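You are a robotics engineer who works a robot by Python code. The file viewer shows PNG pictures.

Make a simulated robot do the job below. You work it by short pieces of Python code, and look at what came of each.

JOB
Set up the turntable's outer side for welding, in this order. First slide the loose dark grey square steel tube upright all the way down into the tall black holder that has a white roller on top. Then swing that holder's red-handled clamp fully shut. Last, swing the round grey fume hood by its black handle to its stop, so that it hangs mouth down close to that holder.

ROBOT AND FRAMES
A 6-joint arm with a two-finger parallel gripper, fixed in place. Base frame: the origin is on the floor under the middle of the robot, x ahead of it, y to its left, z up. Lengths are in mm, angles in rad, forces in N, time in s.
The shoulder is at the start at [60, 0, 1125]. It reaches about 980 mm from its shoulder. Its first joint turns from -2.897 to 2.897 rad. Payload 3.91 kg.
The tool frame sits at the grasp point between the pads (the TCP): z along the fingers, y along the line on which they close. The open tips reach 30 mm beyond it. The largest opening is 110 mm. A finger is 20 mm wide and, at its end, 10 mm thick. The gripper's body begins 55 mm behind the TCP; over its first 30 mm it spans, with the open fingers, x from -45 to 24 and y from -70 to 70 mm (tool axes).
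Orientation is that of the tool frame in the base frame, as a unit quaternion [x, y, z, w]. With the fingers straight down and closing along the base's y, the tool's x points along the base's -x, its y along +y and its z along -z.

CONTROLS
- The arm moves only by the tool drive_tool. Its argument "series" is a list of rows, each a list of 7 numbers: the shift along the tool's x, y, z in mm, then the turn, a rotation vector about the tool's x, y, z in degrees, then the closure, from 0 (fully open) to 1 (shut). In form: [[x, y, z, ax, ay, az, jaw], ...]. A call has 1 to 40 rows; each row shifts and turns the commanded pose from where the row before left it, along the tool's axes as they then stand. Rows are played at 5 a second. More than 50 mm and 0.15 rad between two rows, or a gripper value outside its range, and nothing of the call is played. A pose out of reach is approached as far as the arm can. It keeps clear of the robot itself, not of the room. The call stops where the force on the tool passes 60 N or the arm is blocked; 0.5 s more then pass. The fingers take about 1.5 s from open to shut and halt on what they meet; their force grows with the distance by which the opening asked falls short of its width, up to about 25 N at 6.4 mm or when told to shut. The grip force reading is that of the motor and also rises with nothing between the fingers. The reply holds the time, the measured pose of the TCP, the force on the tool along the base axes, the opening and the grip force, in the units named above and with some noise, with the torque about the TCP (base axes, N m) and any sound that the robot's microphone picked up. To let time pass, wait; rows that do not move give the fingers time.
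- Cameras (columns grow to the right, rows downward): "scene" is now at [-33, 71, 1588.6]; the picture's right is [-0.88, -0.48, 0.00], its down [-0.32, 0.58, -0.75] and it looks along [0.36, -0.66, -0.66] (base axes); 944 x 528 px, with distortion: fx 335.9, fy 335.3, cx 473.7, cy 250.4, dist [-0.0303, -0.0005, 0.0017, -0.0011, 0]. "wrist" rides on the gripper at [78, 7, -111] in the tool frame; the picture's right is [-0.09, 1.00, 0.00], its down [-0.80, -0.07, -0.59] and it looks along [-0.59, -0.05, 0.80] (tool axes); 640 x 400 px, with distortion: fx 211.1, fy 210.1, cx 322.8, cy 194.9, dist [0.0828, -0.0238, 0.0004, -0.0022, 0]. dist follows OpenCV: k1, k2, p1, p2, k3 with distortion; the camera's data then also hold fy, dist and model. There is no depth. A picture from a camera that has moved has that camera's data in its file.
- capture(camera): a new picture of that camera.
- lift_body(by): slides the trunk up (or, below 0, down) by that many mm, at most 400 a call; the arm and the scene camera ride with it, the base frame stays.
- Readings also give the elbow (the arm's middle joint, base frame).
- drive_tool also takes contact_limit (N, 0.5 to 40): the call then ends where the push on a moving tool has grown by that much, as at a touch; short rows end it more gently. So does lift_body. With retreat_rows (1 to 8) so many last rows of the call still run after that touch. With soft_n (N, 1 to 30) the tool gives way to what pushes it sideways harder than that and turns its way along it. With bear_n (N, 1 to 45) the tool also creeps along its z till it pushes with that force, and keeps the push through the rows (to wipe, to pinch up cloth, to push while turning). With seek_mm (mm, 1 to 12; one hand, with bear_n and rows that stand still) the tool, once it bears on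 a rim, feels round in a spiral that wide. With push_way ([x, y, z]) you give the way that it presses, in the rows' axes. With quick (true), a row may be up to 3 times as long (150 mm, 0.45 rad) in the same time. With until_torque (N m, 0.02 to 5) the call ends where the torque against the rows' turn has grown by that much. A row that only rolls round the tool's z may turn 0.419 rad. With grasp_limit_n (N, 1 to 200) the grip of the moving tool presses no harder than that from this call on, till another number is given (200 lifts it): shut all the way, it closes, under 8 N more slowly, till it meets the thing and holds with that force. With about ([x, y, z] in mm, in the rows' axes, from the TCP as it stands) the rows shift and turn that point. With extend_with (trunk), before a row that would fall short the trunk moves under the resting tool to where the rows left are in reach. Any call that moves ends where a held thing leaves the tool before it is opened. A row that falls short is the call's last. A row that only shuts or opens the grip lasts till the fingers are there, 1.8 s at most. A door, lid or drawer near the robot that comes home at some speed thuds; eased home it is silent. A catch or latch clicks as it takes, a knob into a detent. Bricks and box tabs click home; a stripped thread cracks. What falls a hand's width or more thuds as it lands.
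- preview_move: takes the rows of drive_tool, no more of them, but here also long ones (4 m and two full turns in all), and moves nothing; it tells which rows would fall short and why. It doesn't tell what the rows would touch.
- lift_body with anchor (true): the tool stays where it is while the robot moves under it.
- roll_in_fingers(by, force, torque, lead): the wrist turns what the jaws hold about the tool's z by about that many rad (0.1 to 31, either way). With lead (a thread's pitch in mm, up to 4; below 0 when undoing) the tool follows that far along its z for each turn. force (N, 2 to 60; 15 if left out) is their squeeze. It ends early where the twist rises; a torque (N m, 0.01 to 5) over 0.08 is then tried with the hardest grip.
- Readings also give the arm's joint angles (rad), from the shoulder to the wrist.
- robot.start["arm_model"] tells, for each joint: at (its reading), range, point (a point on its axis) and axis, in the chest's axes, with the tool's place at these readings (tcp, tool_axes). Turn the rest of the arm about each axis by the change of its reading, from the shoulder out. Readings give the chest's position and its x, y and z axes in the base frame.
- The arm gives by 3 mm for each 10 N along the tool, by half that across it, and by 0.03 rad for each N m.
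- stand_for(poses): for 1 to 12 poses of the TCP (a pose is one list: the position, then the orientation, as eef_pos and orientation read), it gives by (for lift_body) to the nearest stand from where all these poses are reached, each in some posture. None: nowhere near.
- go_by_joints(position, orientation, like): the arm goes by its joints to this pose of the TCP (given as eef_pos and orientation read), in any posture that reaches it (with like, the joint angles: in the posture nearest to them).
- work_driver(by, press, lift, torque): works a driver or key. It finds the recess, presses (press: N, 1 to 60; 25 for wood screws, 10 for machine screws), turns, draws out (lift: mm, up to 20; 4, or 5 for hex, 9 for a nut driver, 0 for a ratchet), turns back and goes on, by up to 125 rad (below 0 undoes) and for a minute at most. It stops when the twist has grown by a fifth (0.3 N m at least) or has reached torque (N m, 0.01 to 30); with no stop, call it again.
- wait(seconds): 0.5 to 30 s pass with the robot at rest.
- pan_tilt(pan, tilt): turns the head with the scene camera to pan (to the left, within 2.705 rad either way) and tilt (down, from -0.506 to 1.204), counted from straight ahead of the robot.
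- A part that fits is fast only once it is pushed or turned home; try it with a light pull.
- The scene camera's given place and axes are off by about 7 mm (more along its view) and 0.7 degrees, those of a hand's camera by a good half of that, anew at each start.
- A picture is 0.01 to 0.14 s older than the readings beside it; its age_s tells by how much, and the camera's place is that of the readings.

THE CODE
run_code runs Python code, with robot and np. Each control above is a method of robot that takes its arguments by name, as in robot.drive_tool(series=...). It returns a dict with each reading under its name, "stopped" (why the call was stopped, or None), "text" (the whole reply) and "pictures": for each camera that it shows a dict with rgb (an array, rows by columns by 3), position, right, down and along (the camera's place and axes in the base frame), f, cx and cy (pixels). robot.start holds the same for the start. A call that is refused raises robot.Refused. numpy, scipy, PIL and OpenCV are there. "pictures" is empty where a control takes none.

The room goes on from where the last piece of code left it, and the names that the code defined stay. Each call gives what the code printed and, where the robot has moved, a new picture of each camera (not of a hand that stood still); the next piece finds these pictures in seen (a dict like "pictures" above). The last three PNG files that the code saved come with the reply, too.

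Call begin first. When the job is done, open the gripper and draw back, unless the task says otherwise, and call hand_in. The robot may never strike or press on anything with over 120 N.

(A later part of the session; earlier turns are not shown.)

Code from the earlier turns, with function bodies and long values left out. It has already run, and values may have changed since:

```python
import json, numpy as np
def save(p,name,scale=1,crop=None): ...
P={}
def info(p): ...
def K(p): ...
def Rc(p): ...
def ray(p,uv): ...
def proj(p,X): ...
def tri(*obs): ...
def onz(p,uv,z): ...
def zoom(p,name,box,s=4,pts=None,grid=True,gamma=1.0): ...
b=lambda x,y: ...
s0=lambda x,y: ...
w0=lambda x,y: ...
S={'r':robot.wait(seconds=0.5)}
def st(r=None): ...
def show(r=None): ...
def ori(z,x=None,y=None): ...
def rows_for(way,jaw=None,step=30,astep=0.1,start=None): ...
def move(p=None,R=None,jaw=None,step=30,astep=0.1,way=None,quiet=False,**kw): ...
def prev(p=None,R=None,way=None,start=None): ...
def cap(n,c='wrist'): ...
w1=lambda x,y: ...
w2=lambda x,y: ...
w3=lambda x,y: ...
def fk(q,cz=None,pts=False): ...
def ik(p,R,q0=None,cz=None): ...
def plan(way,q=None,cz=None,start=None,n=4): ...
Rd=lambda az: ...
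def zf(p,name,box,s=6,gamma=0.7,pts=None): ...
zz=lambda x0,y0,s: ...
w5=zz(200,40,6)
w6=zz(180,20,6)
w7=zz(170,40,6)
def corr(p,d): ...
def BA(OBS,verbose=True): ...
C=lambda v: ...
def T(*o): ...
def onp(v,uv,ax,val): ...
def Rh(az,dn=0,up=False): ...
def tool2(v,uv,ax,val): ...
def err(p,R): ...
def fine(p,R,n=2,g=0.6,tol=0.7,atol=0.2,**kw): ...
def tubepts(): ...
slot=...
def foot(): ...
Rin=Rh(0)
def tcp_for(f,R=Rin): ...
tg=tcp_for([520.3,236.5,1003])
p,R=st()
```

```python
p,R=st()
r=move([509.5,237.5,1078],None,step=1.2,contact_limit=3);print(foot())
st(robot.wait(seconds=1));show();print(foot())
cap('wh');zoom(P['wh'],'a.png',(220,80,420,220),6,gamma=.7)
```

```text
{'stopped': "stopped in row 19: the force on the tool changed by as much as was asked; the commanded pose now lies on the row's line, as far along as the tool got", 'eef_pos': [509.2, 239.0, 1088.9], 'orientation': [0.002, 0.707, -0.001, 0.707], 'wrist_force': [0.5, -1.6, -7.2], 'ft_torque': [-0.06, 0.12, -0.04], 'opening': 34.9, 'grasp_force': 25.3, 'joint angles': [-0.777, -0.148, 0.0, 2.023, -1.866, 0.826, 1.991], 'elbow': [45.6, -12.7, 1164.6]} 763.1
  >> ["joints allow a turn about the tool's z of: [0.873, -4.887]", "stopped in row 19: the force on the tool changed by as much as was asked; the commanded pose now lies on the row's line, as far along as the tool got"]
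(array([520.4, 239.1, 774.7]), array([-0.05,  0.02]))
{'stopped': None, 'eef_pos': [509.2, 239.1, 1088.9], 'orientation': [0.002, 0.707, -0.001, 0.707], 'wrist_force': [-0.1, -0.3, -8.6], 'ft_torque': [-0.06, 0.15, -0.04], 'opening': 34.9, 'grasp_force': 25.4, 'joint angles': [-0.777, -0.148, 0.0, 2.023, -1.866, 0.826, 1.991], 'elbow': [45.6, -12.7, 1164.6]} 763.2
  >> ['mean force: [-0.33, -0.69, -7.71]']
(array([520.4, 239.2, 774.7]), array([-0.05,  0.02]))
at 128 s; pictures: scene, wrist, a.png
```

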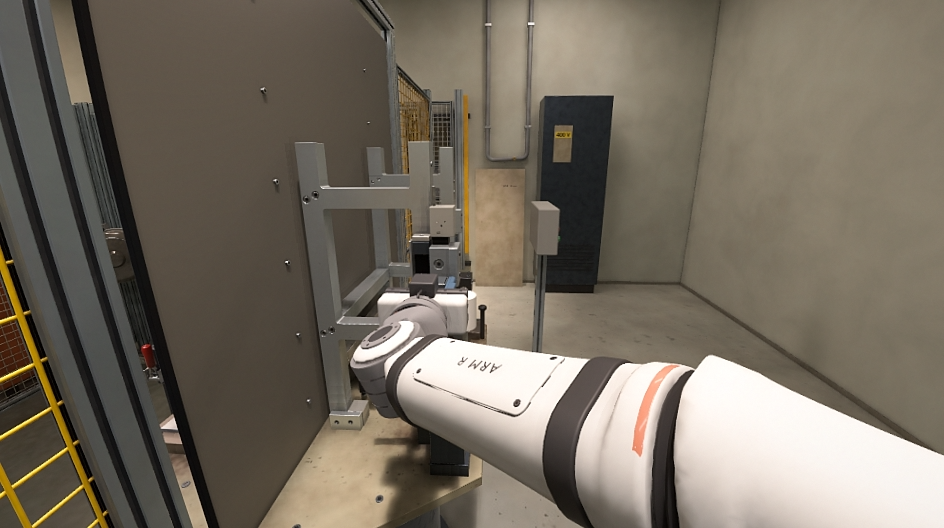

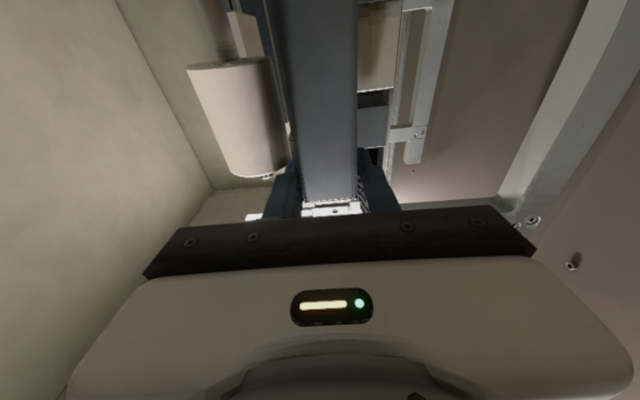

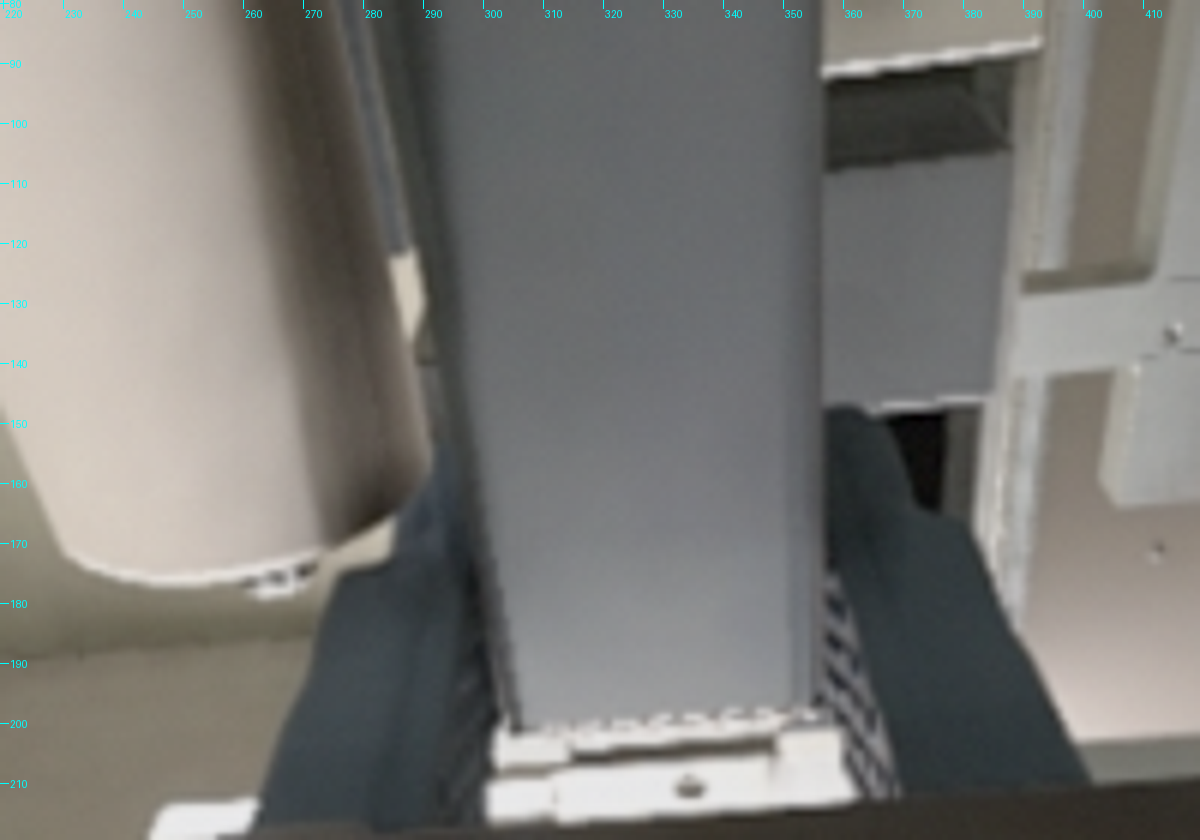

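```python
p,R=st()
move(p+[0,-2,0],None,step=1)
p,R=st()
r=move(p+[0,0,-12],None,step=0.8,contact_limit=5);print(foot())
st(robot.wait(seconds=1));show();print(foot())
cap('wh');zoom(P['wh'],'a.png',(220,80,420,220),6,gamma=.7)
```

```text
{'stopped': None, 'eef_pos': [508.9, 237.0, 1088.5], 'orientation': [0.004, 0.707, 0.001, 0.707], 'wrist_force': [-1.0, -0.5, -4.7], 'ft_torque': [0.06, 0.21, -0.01], 'opening': 34.9, 'grasp_force': 24.6, 'joint angles': [-0.771, -0.154, 0.0, 2.028, -1.869, 0.819, 2.0], 'elbow': [42.5, -17.3, 1165.0]} 763.3
  >> ["joints allow a turn about the tool's z of: [0.873, -4.887]"]
{'stopped': "stopped in row 4: the force on the tool changed by as much as was asked; the commanded pose now lies on the row's line, as far along as the tool got", 'eef_pos': [508.7, 236.1, 1088.7], 'orientation': [0.004, 0.706, 0.002, 0.708], 'wrist_force': [0.8, 1.3, -3.5], 'ft_torque': [-0.01, -0.01, -0.02], 'opening': 34.9, 'grasp_force': 25.0, 'joint angles': [-0.771, -0.155, 0.0, 2.032, -1.873, 0.822, 2.004], 'elbow': [41.0, -16.1, 1158.9]} 763.1
  >> ["joints allow a turn about the tool's z of: [0.873, -4.887]", "stopped in row 4: the force on the tool changed by as much as was asked; the commanded pose now lies on the row's line, as far along as the tool got"]
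(array([520.8, 238.4, 774.6]), array([-0.21, -0.38]))
{'stopped': None, 'eef_pos': [508.6, 236.1, 1088.7], 'orientation': [0.004, 0.706, 0.001, 0.708], 'wrist_force': [-0.3, -0.1, -3.6], 'ft_torque': [0.0, 0.06, 0.01], 'opening': 34.9, 'grasp_force': 24.9, 'joint angles': [-0.771, -0.155, 0.0, 2.032, -1.873, 0.822, 2.005], 'elbow': [41.0, -16.1, 1158.9]} 763.2
  >> ['mean force: [0.26, 0.29, -3.1]']
(array([520.7, 237.9, 774.5]), array([-0.21, -0.3 ]))
at 131 s; pictures: scene, wrist, a.png
```

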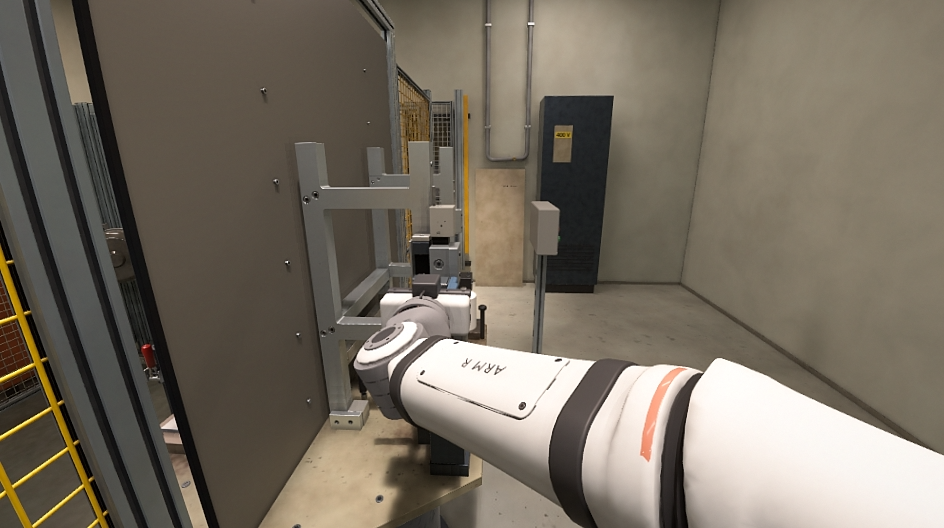

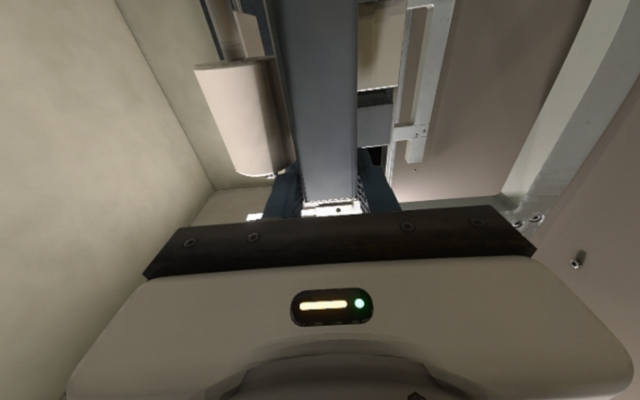

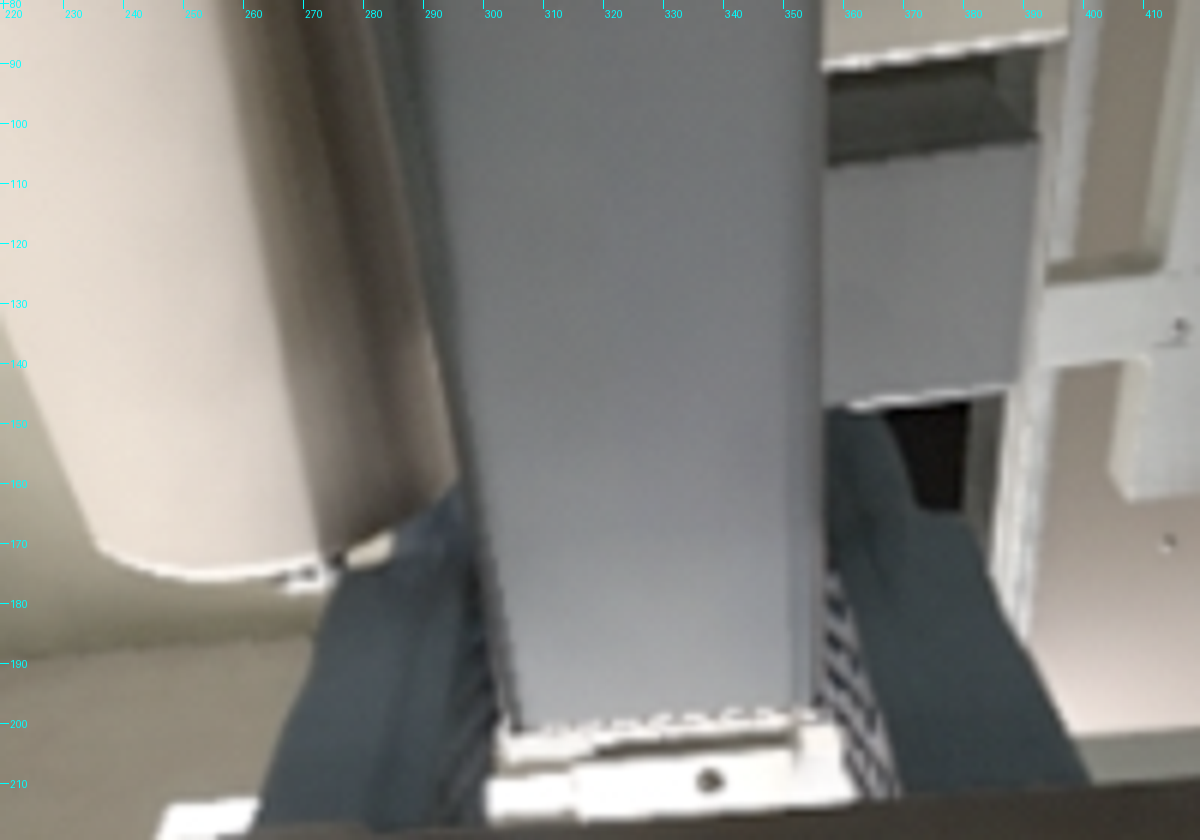

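```python
S['jaw']=0.645
r=robot.drive_tool(series=[[0,0.5,0,0,0,0,0.645]]+[[0,0,0,0,0,0,0.645]]*4);st(r);show()
cap('wi')
p,R=st()
r=move(p+[-4,0,28],None,step=3,contact_limit=5)
cap('wj')
zoom(P['wi'],'a.png',(220,80,420,220),5,gamma=.7);zoom(P['wj'],'b.png',(220,80,420,220),5,gamma=.7)
```

```text
{'stopped': None, 'eef_pos': [508.7, 237.1, 1089.4], 'orientation': [0.004, 0.706, 0.002, 0.708], 'wrist_force': [-0.1, -0.8, -0.3], 'ft_torque': [-0.01, 0.0, 0.02], 'opening': 38.9, 'grasp_force': 0.3, 'joint angles': [-0.773, -0.154, 0.0, 2.03, -1.871, 0.824, 2.004], 'elbow': [41.9, -20.6, 1163.1]} 763.2
  >> ['mean force: [-0.19, 0.25, -0.01]', "joints allow a turn about the tool's z of: [0.873, -4.887]"]
{'stopped': None, 'eef_pos': [505.1, 237.2, 1115.6], 'orientation': [0.004, 0.706, 0.001, 0.708], 'wrist_force': [0.2, -0.1, -0.2], 'ft_torque': [-0.01, 0.0, -0.03], 'opening': 38.9, 'grasp_force': 0.0, 'joint angles': [-0.778, -0.171, 0.0, 1.972, -1.799, 0.808, 1.902], 'elbow': [34.8, -24.1, 1163.9]} 763.2
  >> ["joints allow a turn about the tool's z of: [1.047, -4.887]"]
at 135 s; pictures: scene, wrist, a.png, b.png
```

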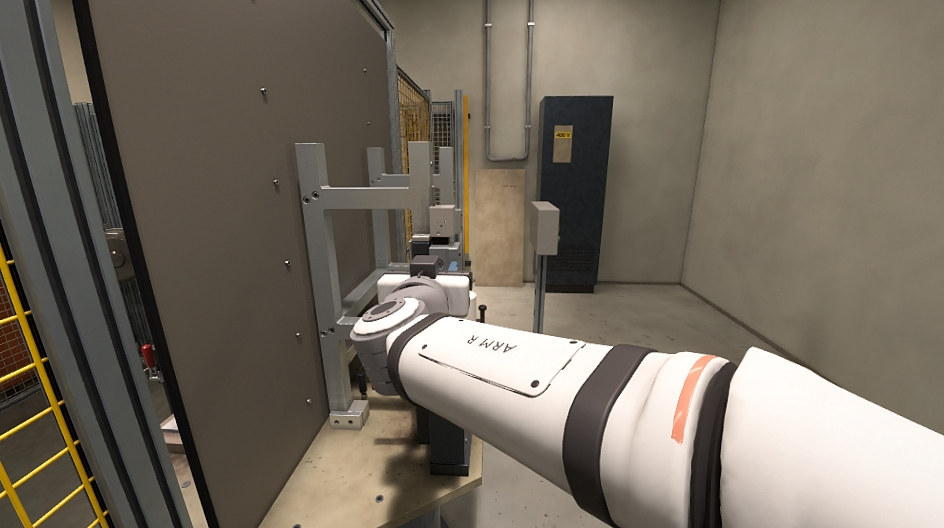

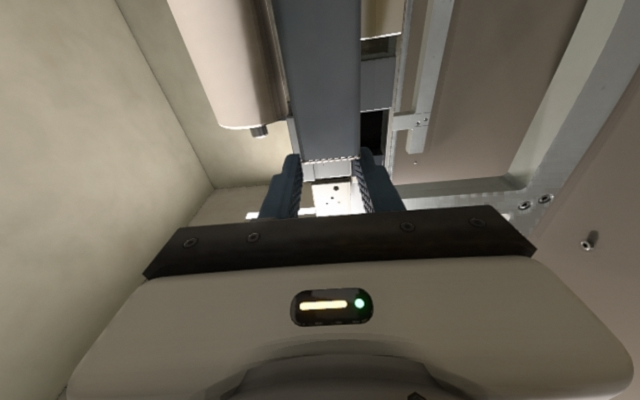

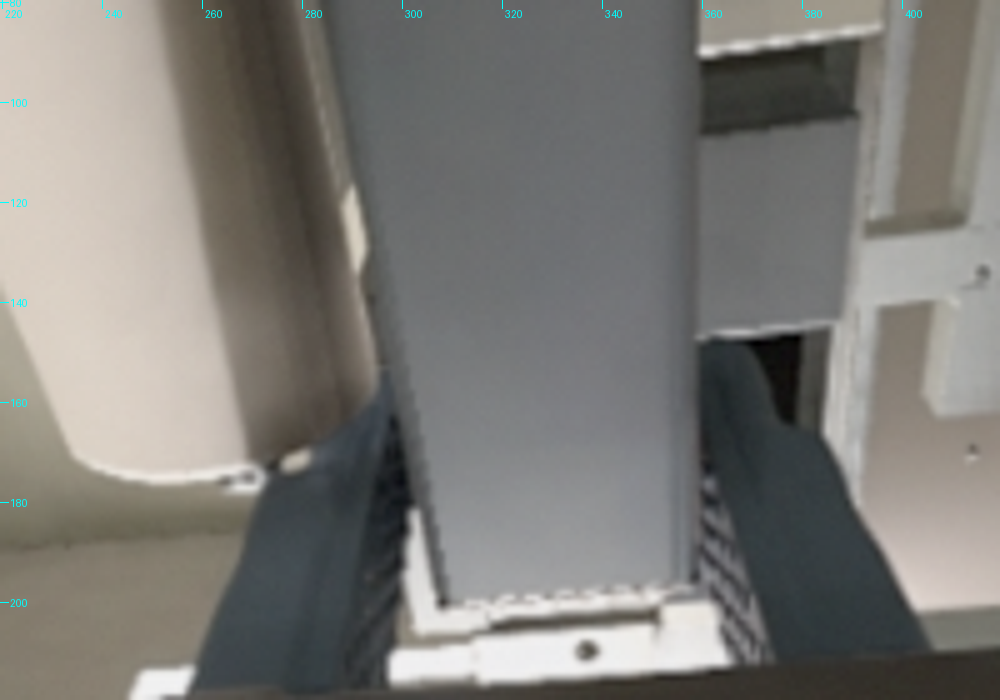

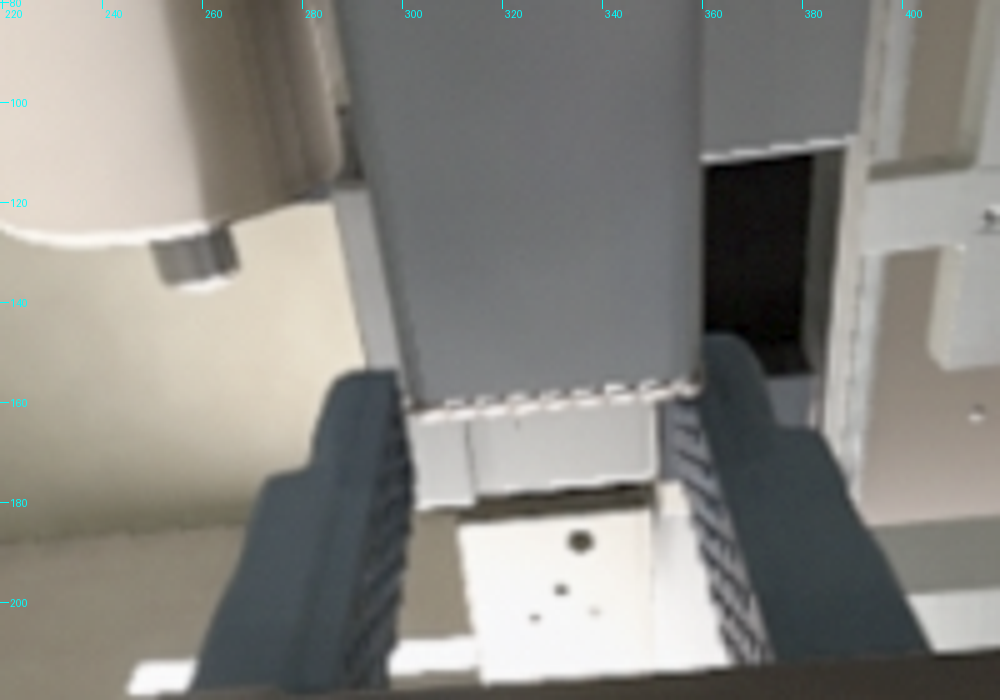

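```python
way=[([455,240,1130],None),([440,325,1100],Rh(0,15)),([450,330,990],Rh(0,15)),([515,335,985],Rh(0,15))]
plan(way,n=6);prev(way=way)
```

```text
[ 455.  240. 1130.] q [-0.903 -0.254  2.009 -1.716  0.921  1.812] err 0.0 elbow [  20.  -50. 1160.] wrist [ 250.  241. 1129.]
[ 440.  325. 1100.] q [-1.061 -0.092  1.797 -1.345  1.045  1.575] err 0.0 elbow [6.000e+01 1.000e+00 1.165e+03] wrist [ 242.  325. 1153.]
[450. 330. 990.] q [-1.044 -0.019  2.023 -1.533  0.989  1.922] err 0.0 elbow [  75.   26. 1164.] wrist [ 252.  330. 1043.]
[515. 335. 985.] q [-0.917  0.082  1.921 -1.586  0.873  1.92 ] err 0.0 elbow [ 103.   56. 1159.] wrist [ 317.  335. 1038.]
every row is in reach
at 135 s; pictures: scene, wrist
```

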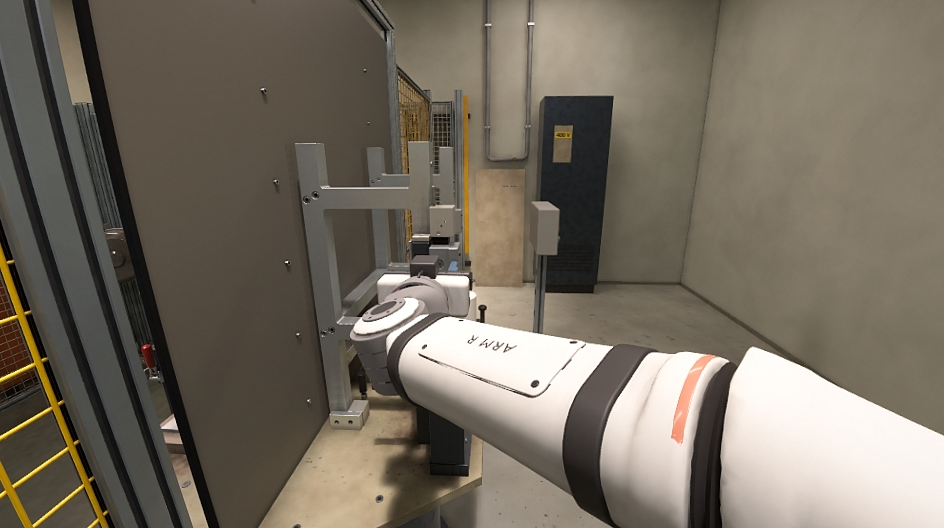

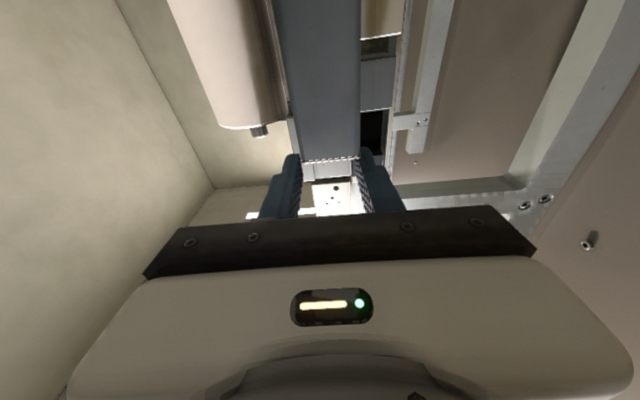

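```python
move(way=way[:1],step=15)
move(way=way[1:3],step=20,jaw=1.0)
cap('wk')
move(way=way[3:],step=10,contact_limit=5)
st(robot.wait(seconds=.5))
cap('wl')
def zr(p,name,box,s=6,gamma=0.7):
    zoom(p,name,box,s,gamma=gamma)
zr(P['wk'],'a.png',(170,0,390,180));zr(P['wl'],'b.png',(170,10,390,180))
```

```text
{'stopped': None, 'eef_pos': [457.4, 239.3, 1130.2], 'orientation': [0.004, 0.706, 0.001, 0.708], 'wrist_force': [0.7, -0.1, -0.1], 'ft_torque': [0.05, -0.03, -0.03], 'opening': 38.9, 'grasp_force': 0.0, 'joint angles': [-0.895, -0.253, 0.0, 2.005, -1.716, 0.913, 1.81], 'elbow': [21.1, -48.9, 1160.6]} 763.2
  >> ["joints allow a turn about the tool's z of: [1.222, -4.712]"]
{'stopped': None, 'eef_pos': [446.6, 330.4, 990.7], 'orientation': [-0.001, 0.794, -0.003, 0.609], 'wrist_force': [-0.6, -0.8, 0.5], 'ft_torque': [0.0, 0.0, -0.02], 'opening': 0.1, 'grasp_force': 19.4, 'joint angles': [-1.051, -0.026, 0.0, 2.021, -1.524, 0.998, 1.904], 'elbow': [71.0, 24.1, 1161.7]} 763.2
  >> ["joints allow a turn about the tool's z of: [1.047, -4.887]"]
{'stopped': None, 'eef_pos': [517.4, 332.8, 985.4], 'orientation': [0.0, 0.794, 0.001, 0.608], 'wrist_force': [0.2, -0.1, 1.1], 'ft_torque': [0.01, -0.04, -0.01], 'opening': 0.1, 'grasp_force': 19.1, 'joint angles': [-0.911, 0.08, 0.0, 1.915, -1.578, 0.867, 1.909], 'elbow': [103.3, 53.9, 1156.1]} 763.2
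  >> ["joints allow a turn about the tool's z of: [1.047, -4.887]"]
at 142 s; pictures: scene, wrist, a.png, b.png
```

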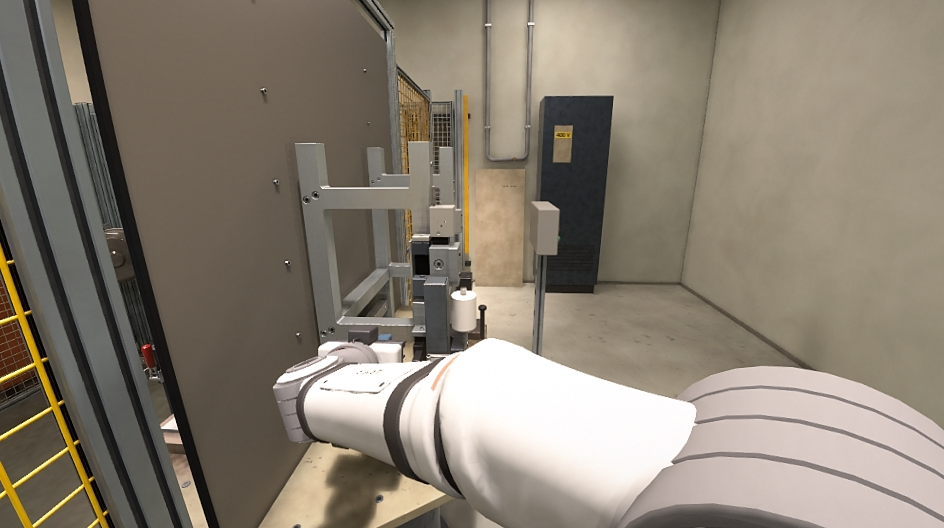

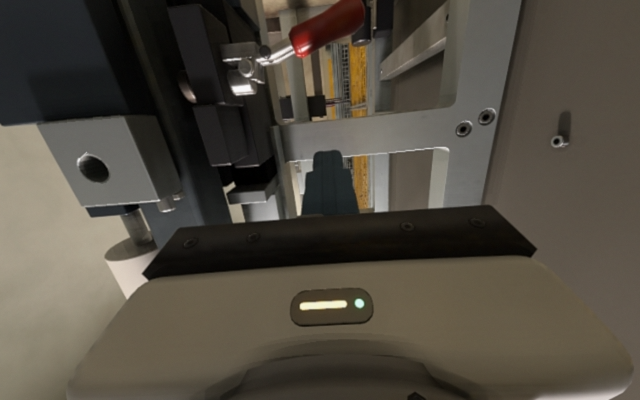

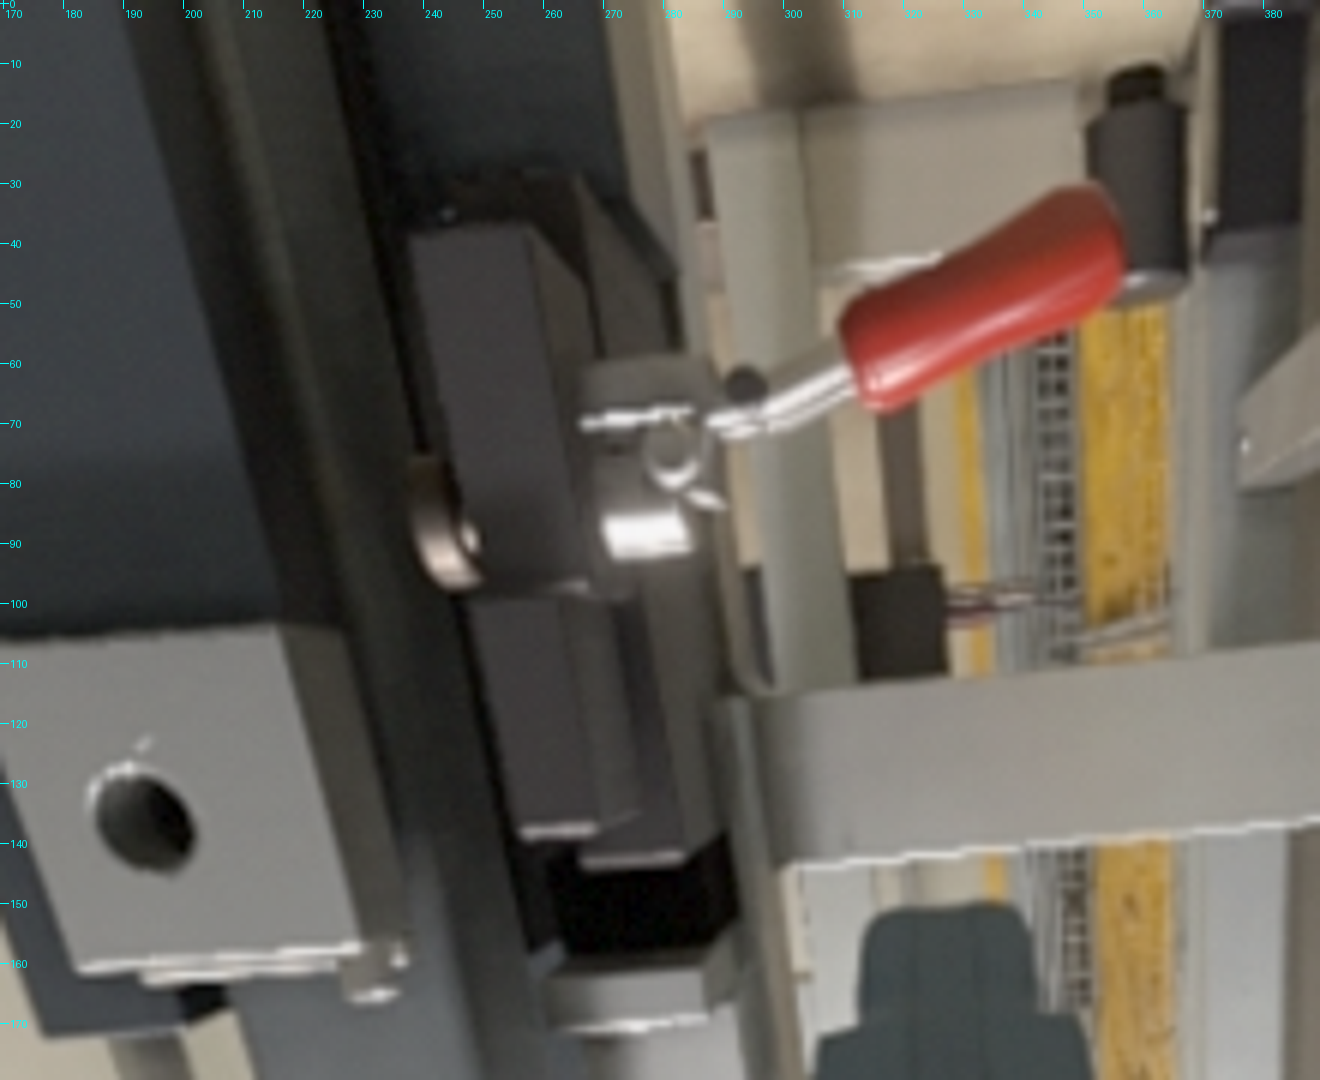

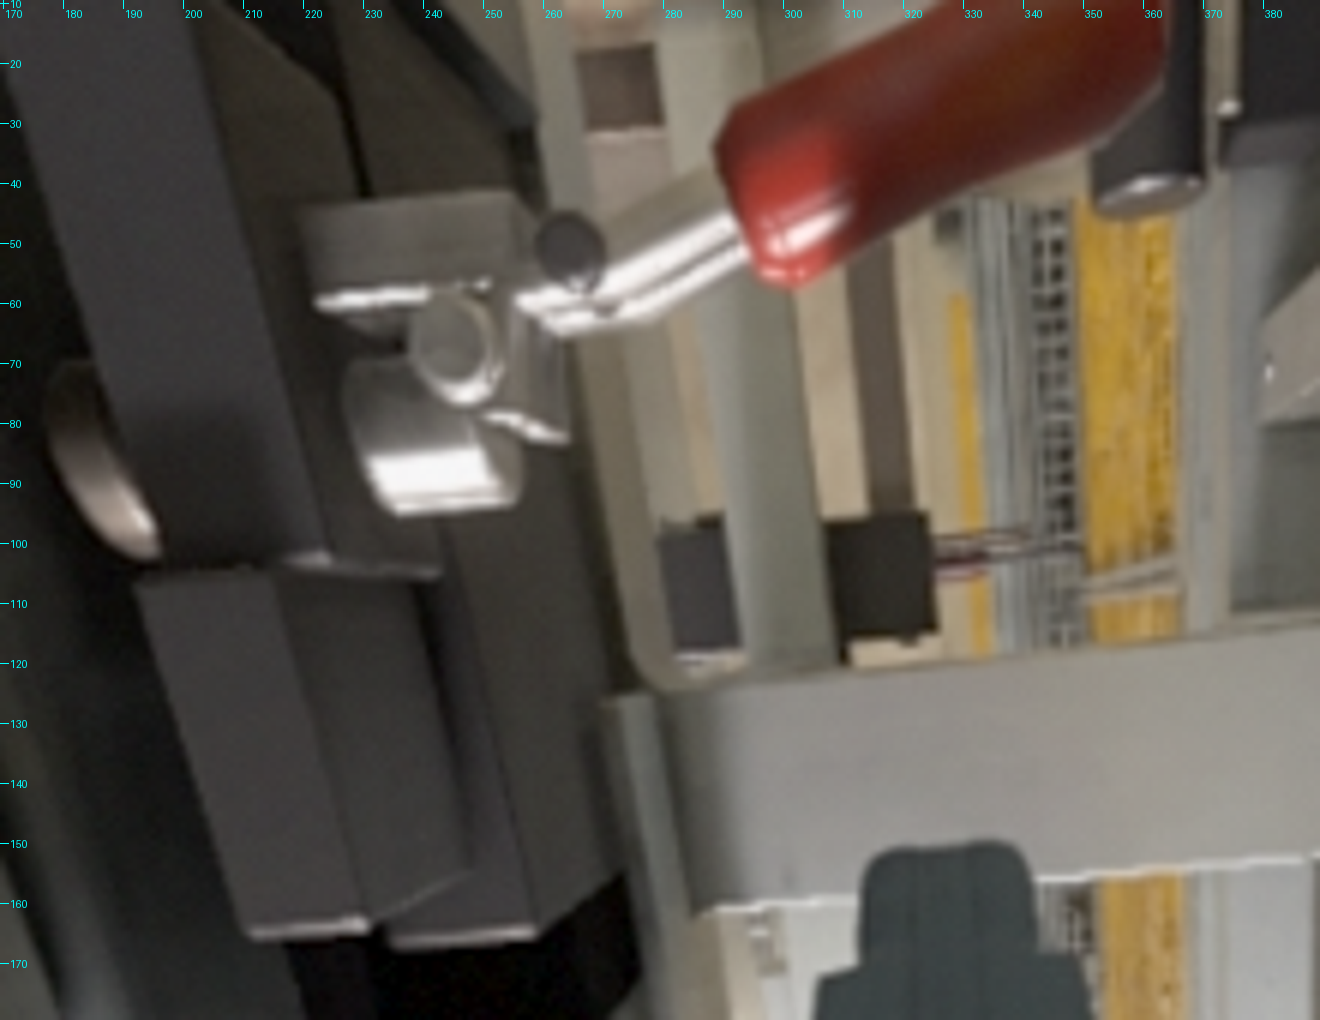

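```python
wk=zz(170,0,6);wl=zz(170,10,6)
print('pivot',T(('wk',wk(674,450)),('wl',wl(452,342)),('w7',w7(752,597))))
print('dark pin',T(('wk',wk(745,385)),('wl',wl(571,248)),('w7',w7(815,560))))
for v,uv in [('wk',wk(1115,232)),('wk',wk(1085,185)),('wk',wk(1120,275)),('wk',wk(850,300)),('wk',wk(880,410)),('wk',wk(700,415)),('wk',wk(770,410))]: print(onp(v,uv,0,523))
print('pad',onp('wk',wk(435,520),0,523),onp('wl',wl(95,460),0,523))
print('upper block',T(('wk',wk(595,829)),('wl',wl(368,925)),('w7',w7(648,850))))
zoom(P['s1'],'a.png',(115,320,195,410),10,gamma=.8)
```

```text
pivot (array([515.3, 296.9, 920.3]), [[0.9, 0.8], [-1.7, -2.2], [-0.0, 0.4]])
dark pin (array([517.2, 307.7, 913.8]), [[1.5, 1.2], [-2.4, -3.3], [-0.2, 0.5]])
[523.  356.7 899.6]
[523.  352.9 894.4]
[523.  357.2 904.2]
[523.  321.3 903.6]
[523.  324.  916.2]
[523.  299.2 914.7]
[523.  308.9 914.9]
pad [523.  259.7 924.5] [523.  260.1 926.5]
upper block (array([503.9, 280.7, 966.8]), [[1.8, 0.6], [-3.3, -1.6], [0.1, 0.5]])
at 142 s; pictures: a.png
```

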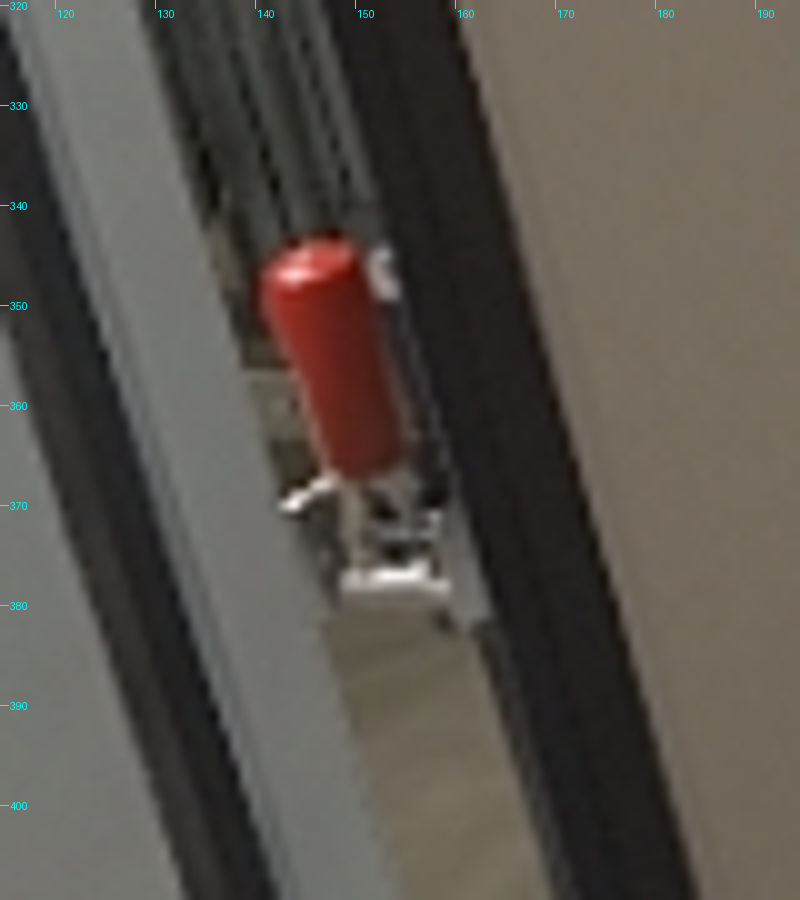

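```python
Rc_=Rh(0,10)
way=[([455,340,975],None),([455,345,878],Rc_),([506,345,876],Rc_)]
plan(way,n=4)
move(way=way[:2],step=15)
move(way=way[2:],step=6,contact_limit=4)
cap('wm');zr(P['wm'],'a.png',(170,50,410,220),5)
```

```text
[455. 340. 975.] q [-1.045  0.02   2.021 -1.556  0.987  1.967] err 0.0 elbow [  83.   40. 1163.] wrist [ 257.  340. 1029.]
[455. 345. 878.] q [-1.061  0.179  2.183 -1.821  1.091  2.378] err 0.0 elbow [ 113.   95. 1150.] wrist [253. 345. 914.]
[506. 345. 876.] q [-0.955  0.239  2.105 -1.898  1.014  2.383] err 0.0 elbow [ 136.  107. 1143.] wrist [304. 345. 912.]
{'stopped': None, 'eef_pos': [453.2, 348.6, 878.0], 'orientation': [0.001, 0.767, 0.003, 0.641], 'wrist_force': [-0.5, 0.1, -0.2], 'ft_torque': [0.03, 0.01, 0.01], 'opening': 0.1, 'grasp_force': 19.3, 'joint angles': [-1.07, 0.18, 0.0, 2.18, -1.812, 1.091, 2.377], 'elbow': [112.2, 98.0, 1147.7]} 763.2
  >> ["joints allow a turn about the tool's z of: [0.524, -5.236]"]
{'stopped': None, 'eef_pos': [505.9, 344.5, 873.7], 'orientation': [-0.001, 0.764, 0.0, 0.645], 'wrist_force': [0.1, -1.1, 0.3], 'ft_torque': [0.03, -0.01, -0.02], 'opening': 0.1, 'grasp_force': 19.7, 'joint angles': [-0.955, 0.241, 0.0, 2.108, -1.906, 1.018, 2.388], 'elbow': [135.4, 109.6, 1143.4]} 763.2
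  >> ["joints allow a turn about the tool's z of: [0.524, -5.411]"]
at 148 s; pictures: scene, wrist, a.png
```

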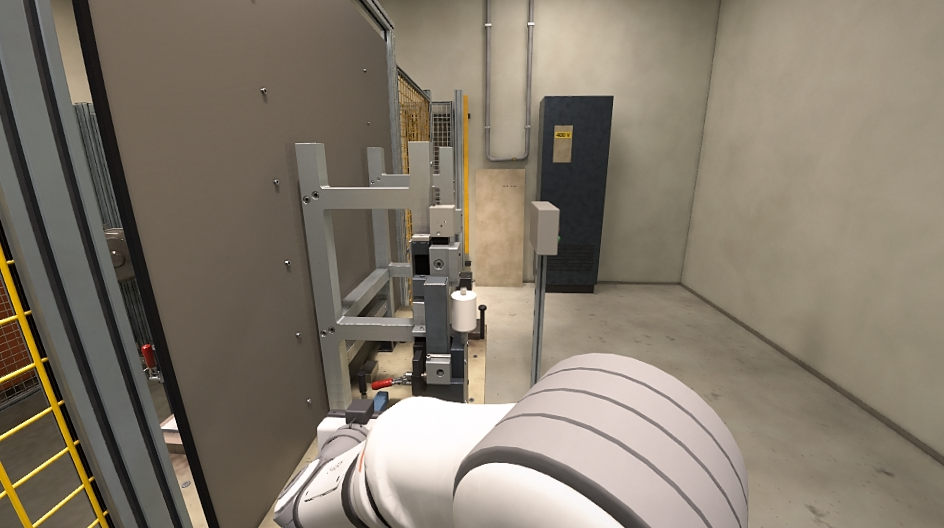

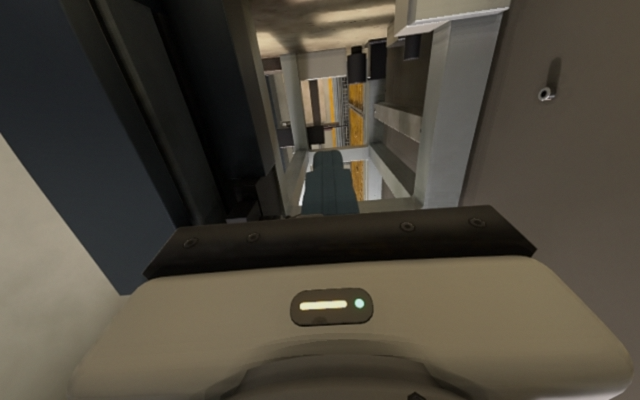

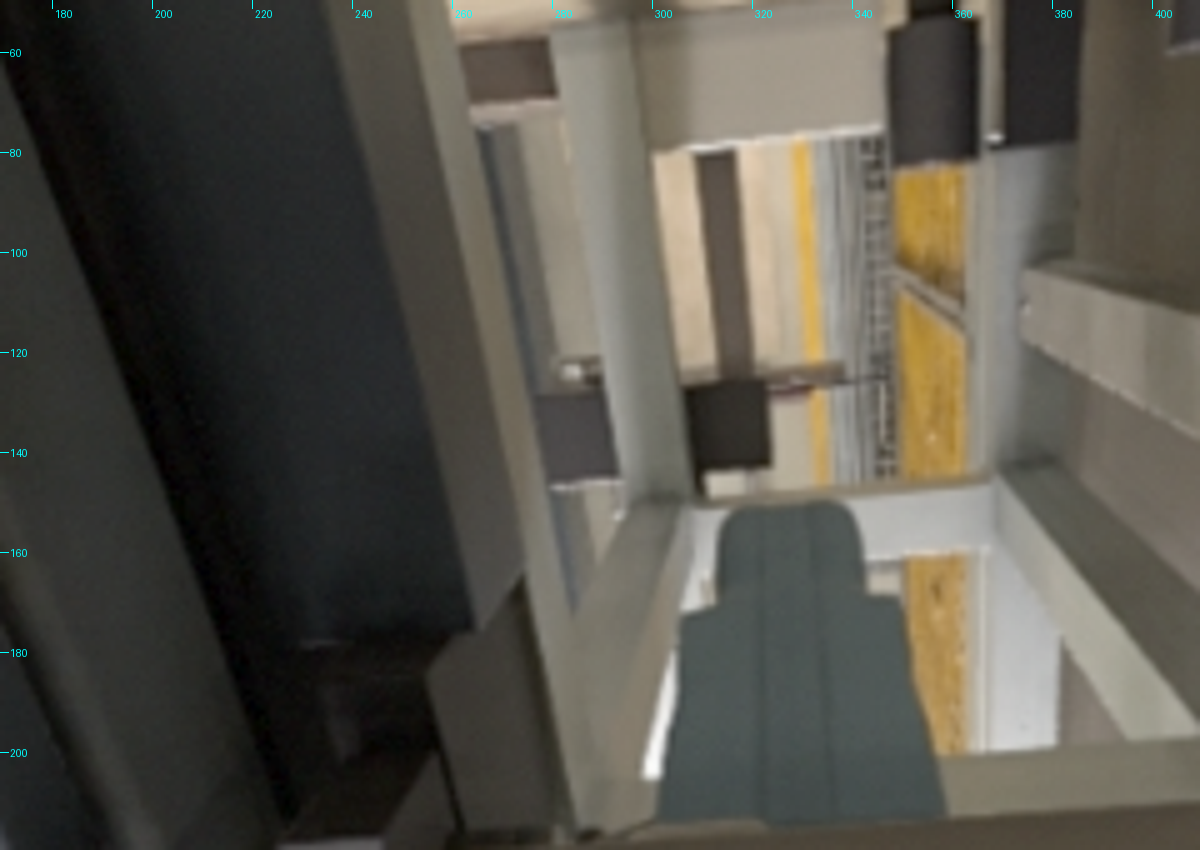

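```python
def sc(n,name='a.png'):
    cap(n,'scene');zoom(P[n],name,(350,325,450,425),9,gamma=.7)
r=move([507,348,915],Rc_,step=2,contact_limit=8)
st(robot.wait(seconds=.5));show()
sc('s8');cap('wn');zr(P['wn'],'b.png',(200,100,400,230),6)
```

```text
{'stopped': None, 'eef_pos': [505.3, 349.9, 915.5], 'orientation': [-0.001, 0.768, -0.001, 0.641], 'wrist_force': [0.1, -1.6, -0.9], 'ft_torque': [0.04, 0.01, -0.05], 'opening': 0.1, 'grasp_force': 20.0, 'joint angles': [-0.958, 0.183, 0.0, 2.046, -1.819, 0.979, 2.246], 'elbow': [121.6, 92.0, 1147.3]} 763.2
  >> ["joints allow a turn about the tool's z of: [0.698, -5.236]"]
{'stopped': None, 'eef_pos': [505.3, 349.9, 915.4], 'orientation': [-0.002, 0.767, 0.0, 0.641], 'wrist_force': [-0.7, -0.6, -0.9], 'ft_torque': [0.03, -0.01, 0.0], 'opening': 0.1, 'grasp_force': 20.1, 'joint angles': [-0.958, 0.183, 0.0, 2.046, -1.82, 0.981, 2.246], 'elbow': [121.6, 92.0, 1147.3]} 763.2
  >> ['mean force: [-0.11, -0.94, -1.82]']
at 153 s; pictures: scene, wrist, a.png, b.png
```

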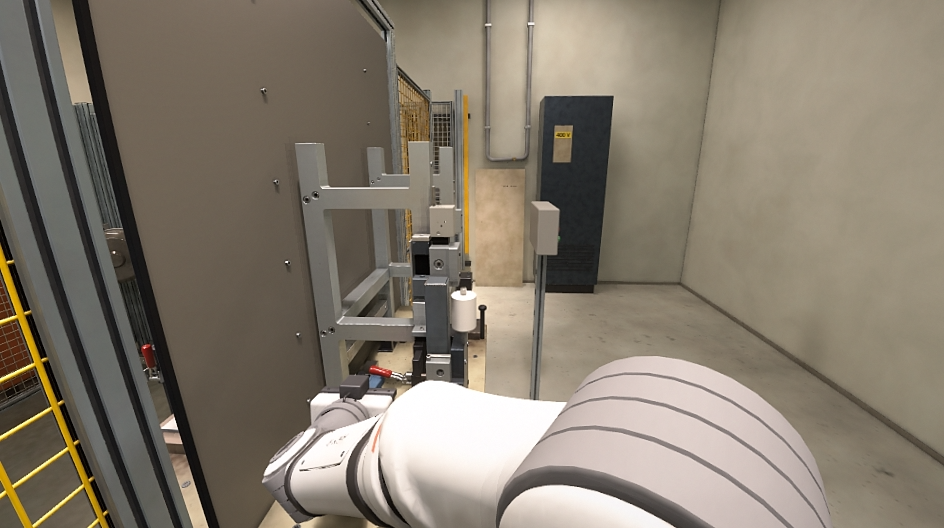

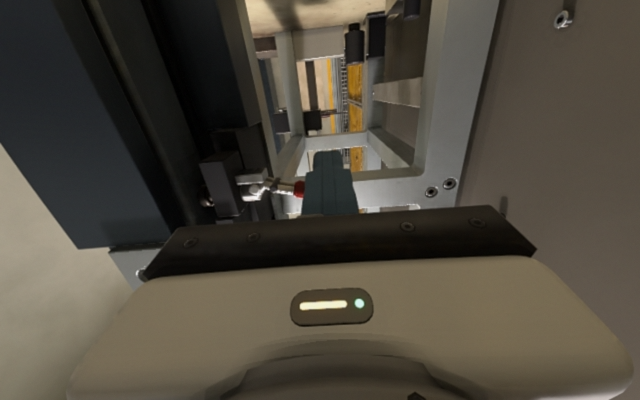

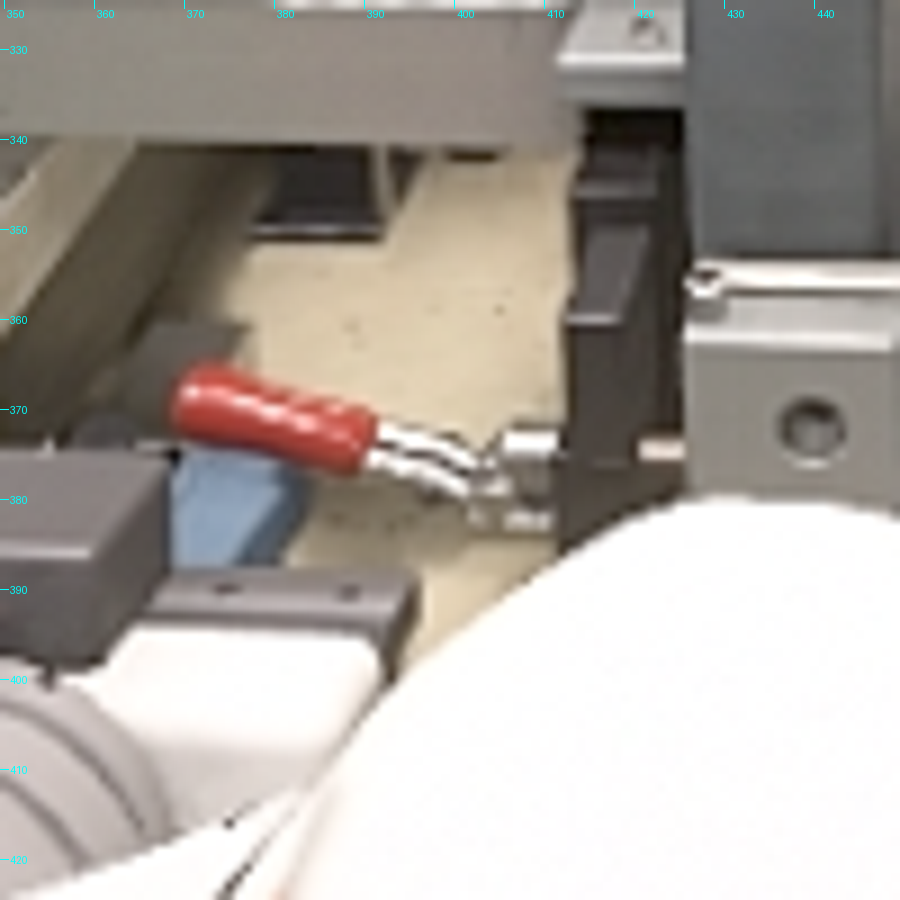

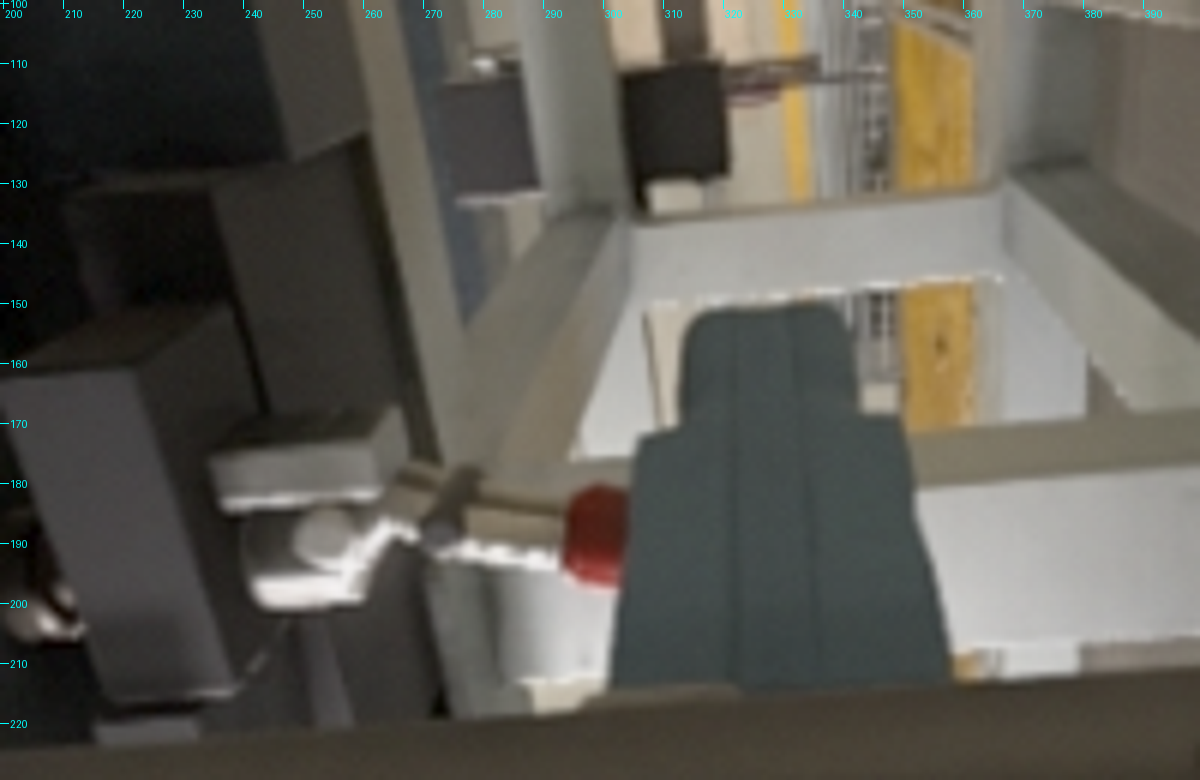

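```python
def tipof(n,uv): return onp(n,(uv[0]+0.7,uv[1]-1.3),0,523)
sq=zz(350,325,9)
print(tipof('s8',sq(172,400)),tipof('s8',sq(370,440)),tipof('s1',(372,385.5)))
PV=np.array([296.5,920.])
def arc(a,r=55): 
    a=np.radians(a);return np.array([506,PV[0]+r*np.cos(a),PV[1]+r*np.sin(a)+3])
for a in [10,25,40]:
    r=move(arc(a),Rc_,step=2.5,contact_limit=12)
    if r['stopped']:break
sc('s9');cap('wo');zr(P['wo'],'b.png',(200,80,400,230),6)
```

```text
[523.  360.9 935.5] [523.  322.8 928.3] [523.  357.4 902.6]
{'stopped': None, 'eef_pos': [507.7, 349.6, 930.8], 'orientation': [-0.001, 0.765, 0.0, 0.644], 'wrist_force': [-1.5, -2.0, -1.4], 'ft_torque': [-0.02, 0.05, -0.06], 'opening': 0.1, 'grasp_force': 19.5, 'joint angles': [-0.958, 0.166, 0.0, 2.025, -1.801, 0.974, 2.206], 'elbow': [120.0, 87.5, 1147.8]} 763.2
  >> ["joints allow a turn about the tool's z of: [0.698, -5.061]"]
{'stopped': None, 'eef_pos': [505.9, 347.0, 947.5], 'orientation': [-0.002, 0.766, 0.001, 0.643], 'wrist_force': [-0.9, 0.1, -0.8], 'ft_torque': [0.01, 0.0, -0.06], 'opening': 0.1, 'grasp_force': 20.2, 'joint angles': [-0.958, 0.138, 0.0, 2.012, -1.775, 0.965, 2.157], 'elbow': [111.8, 79.2, 1153.0]} 763.2
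  >> ["joints allow a turn about the tool's z of: [0.873, -5.061]"]
{'stopped': "stopped in row 5: the force on the tool changed by as much as was asked; the commanded pose now lies on the row's line, as far along as the tool got", 'eef_pos': [505.1, 345.5, 948.1], 'orientation': [-0.003, 0.769, 0.0, 0.639], 'wrist_force': [-0.8, 2.3, -4.9], 'ft_torque': [0.05, 0.1, 0.06], 'opening': 0.1, 'grasp_force': 19.9, 'joint angles': [-0.955, 0.131, 0.0, 2.009, -1.759, 0.956, 2.136], 'elbow': [110.5, 72.5, 1154.8]} 763.2
  >> ["joints allow a turn about the tool's z of: [0.873, -5.061]", "stopped in row 5: the force on the tool changed by as much as was asked; the commanded pose now lies on the row's line, as far along as the tool got"]
at 158 s; pictures: scene, wrist, a.png, b.png
```

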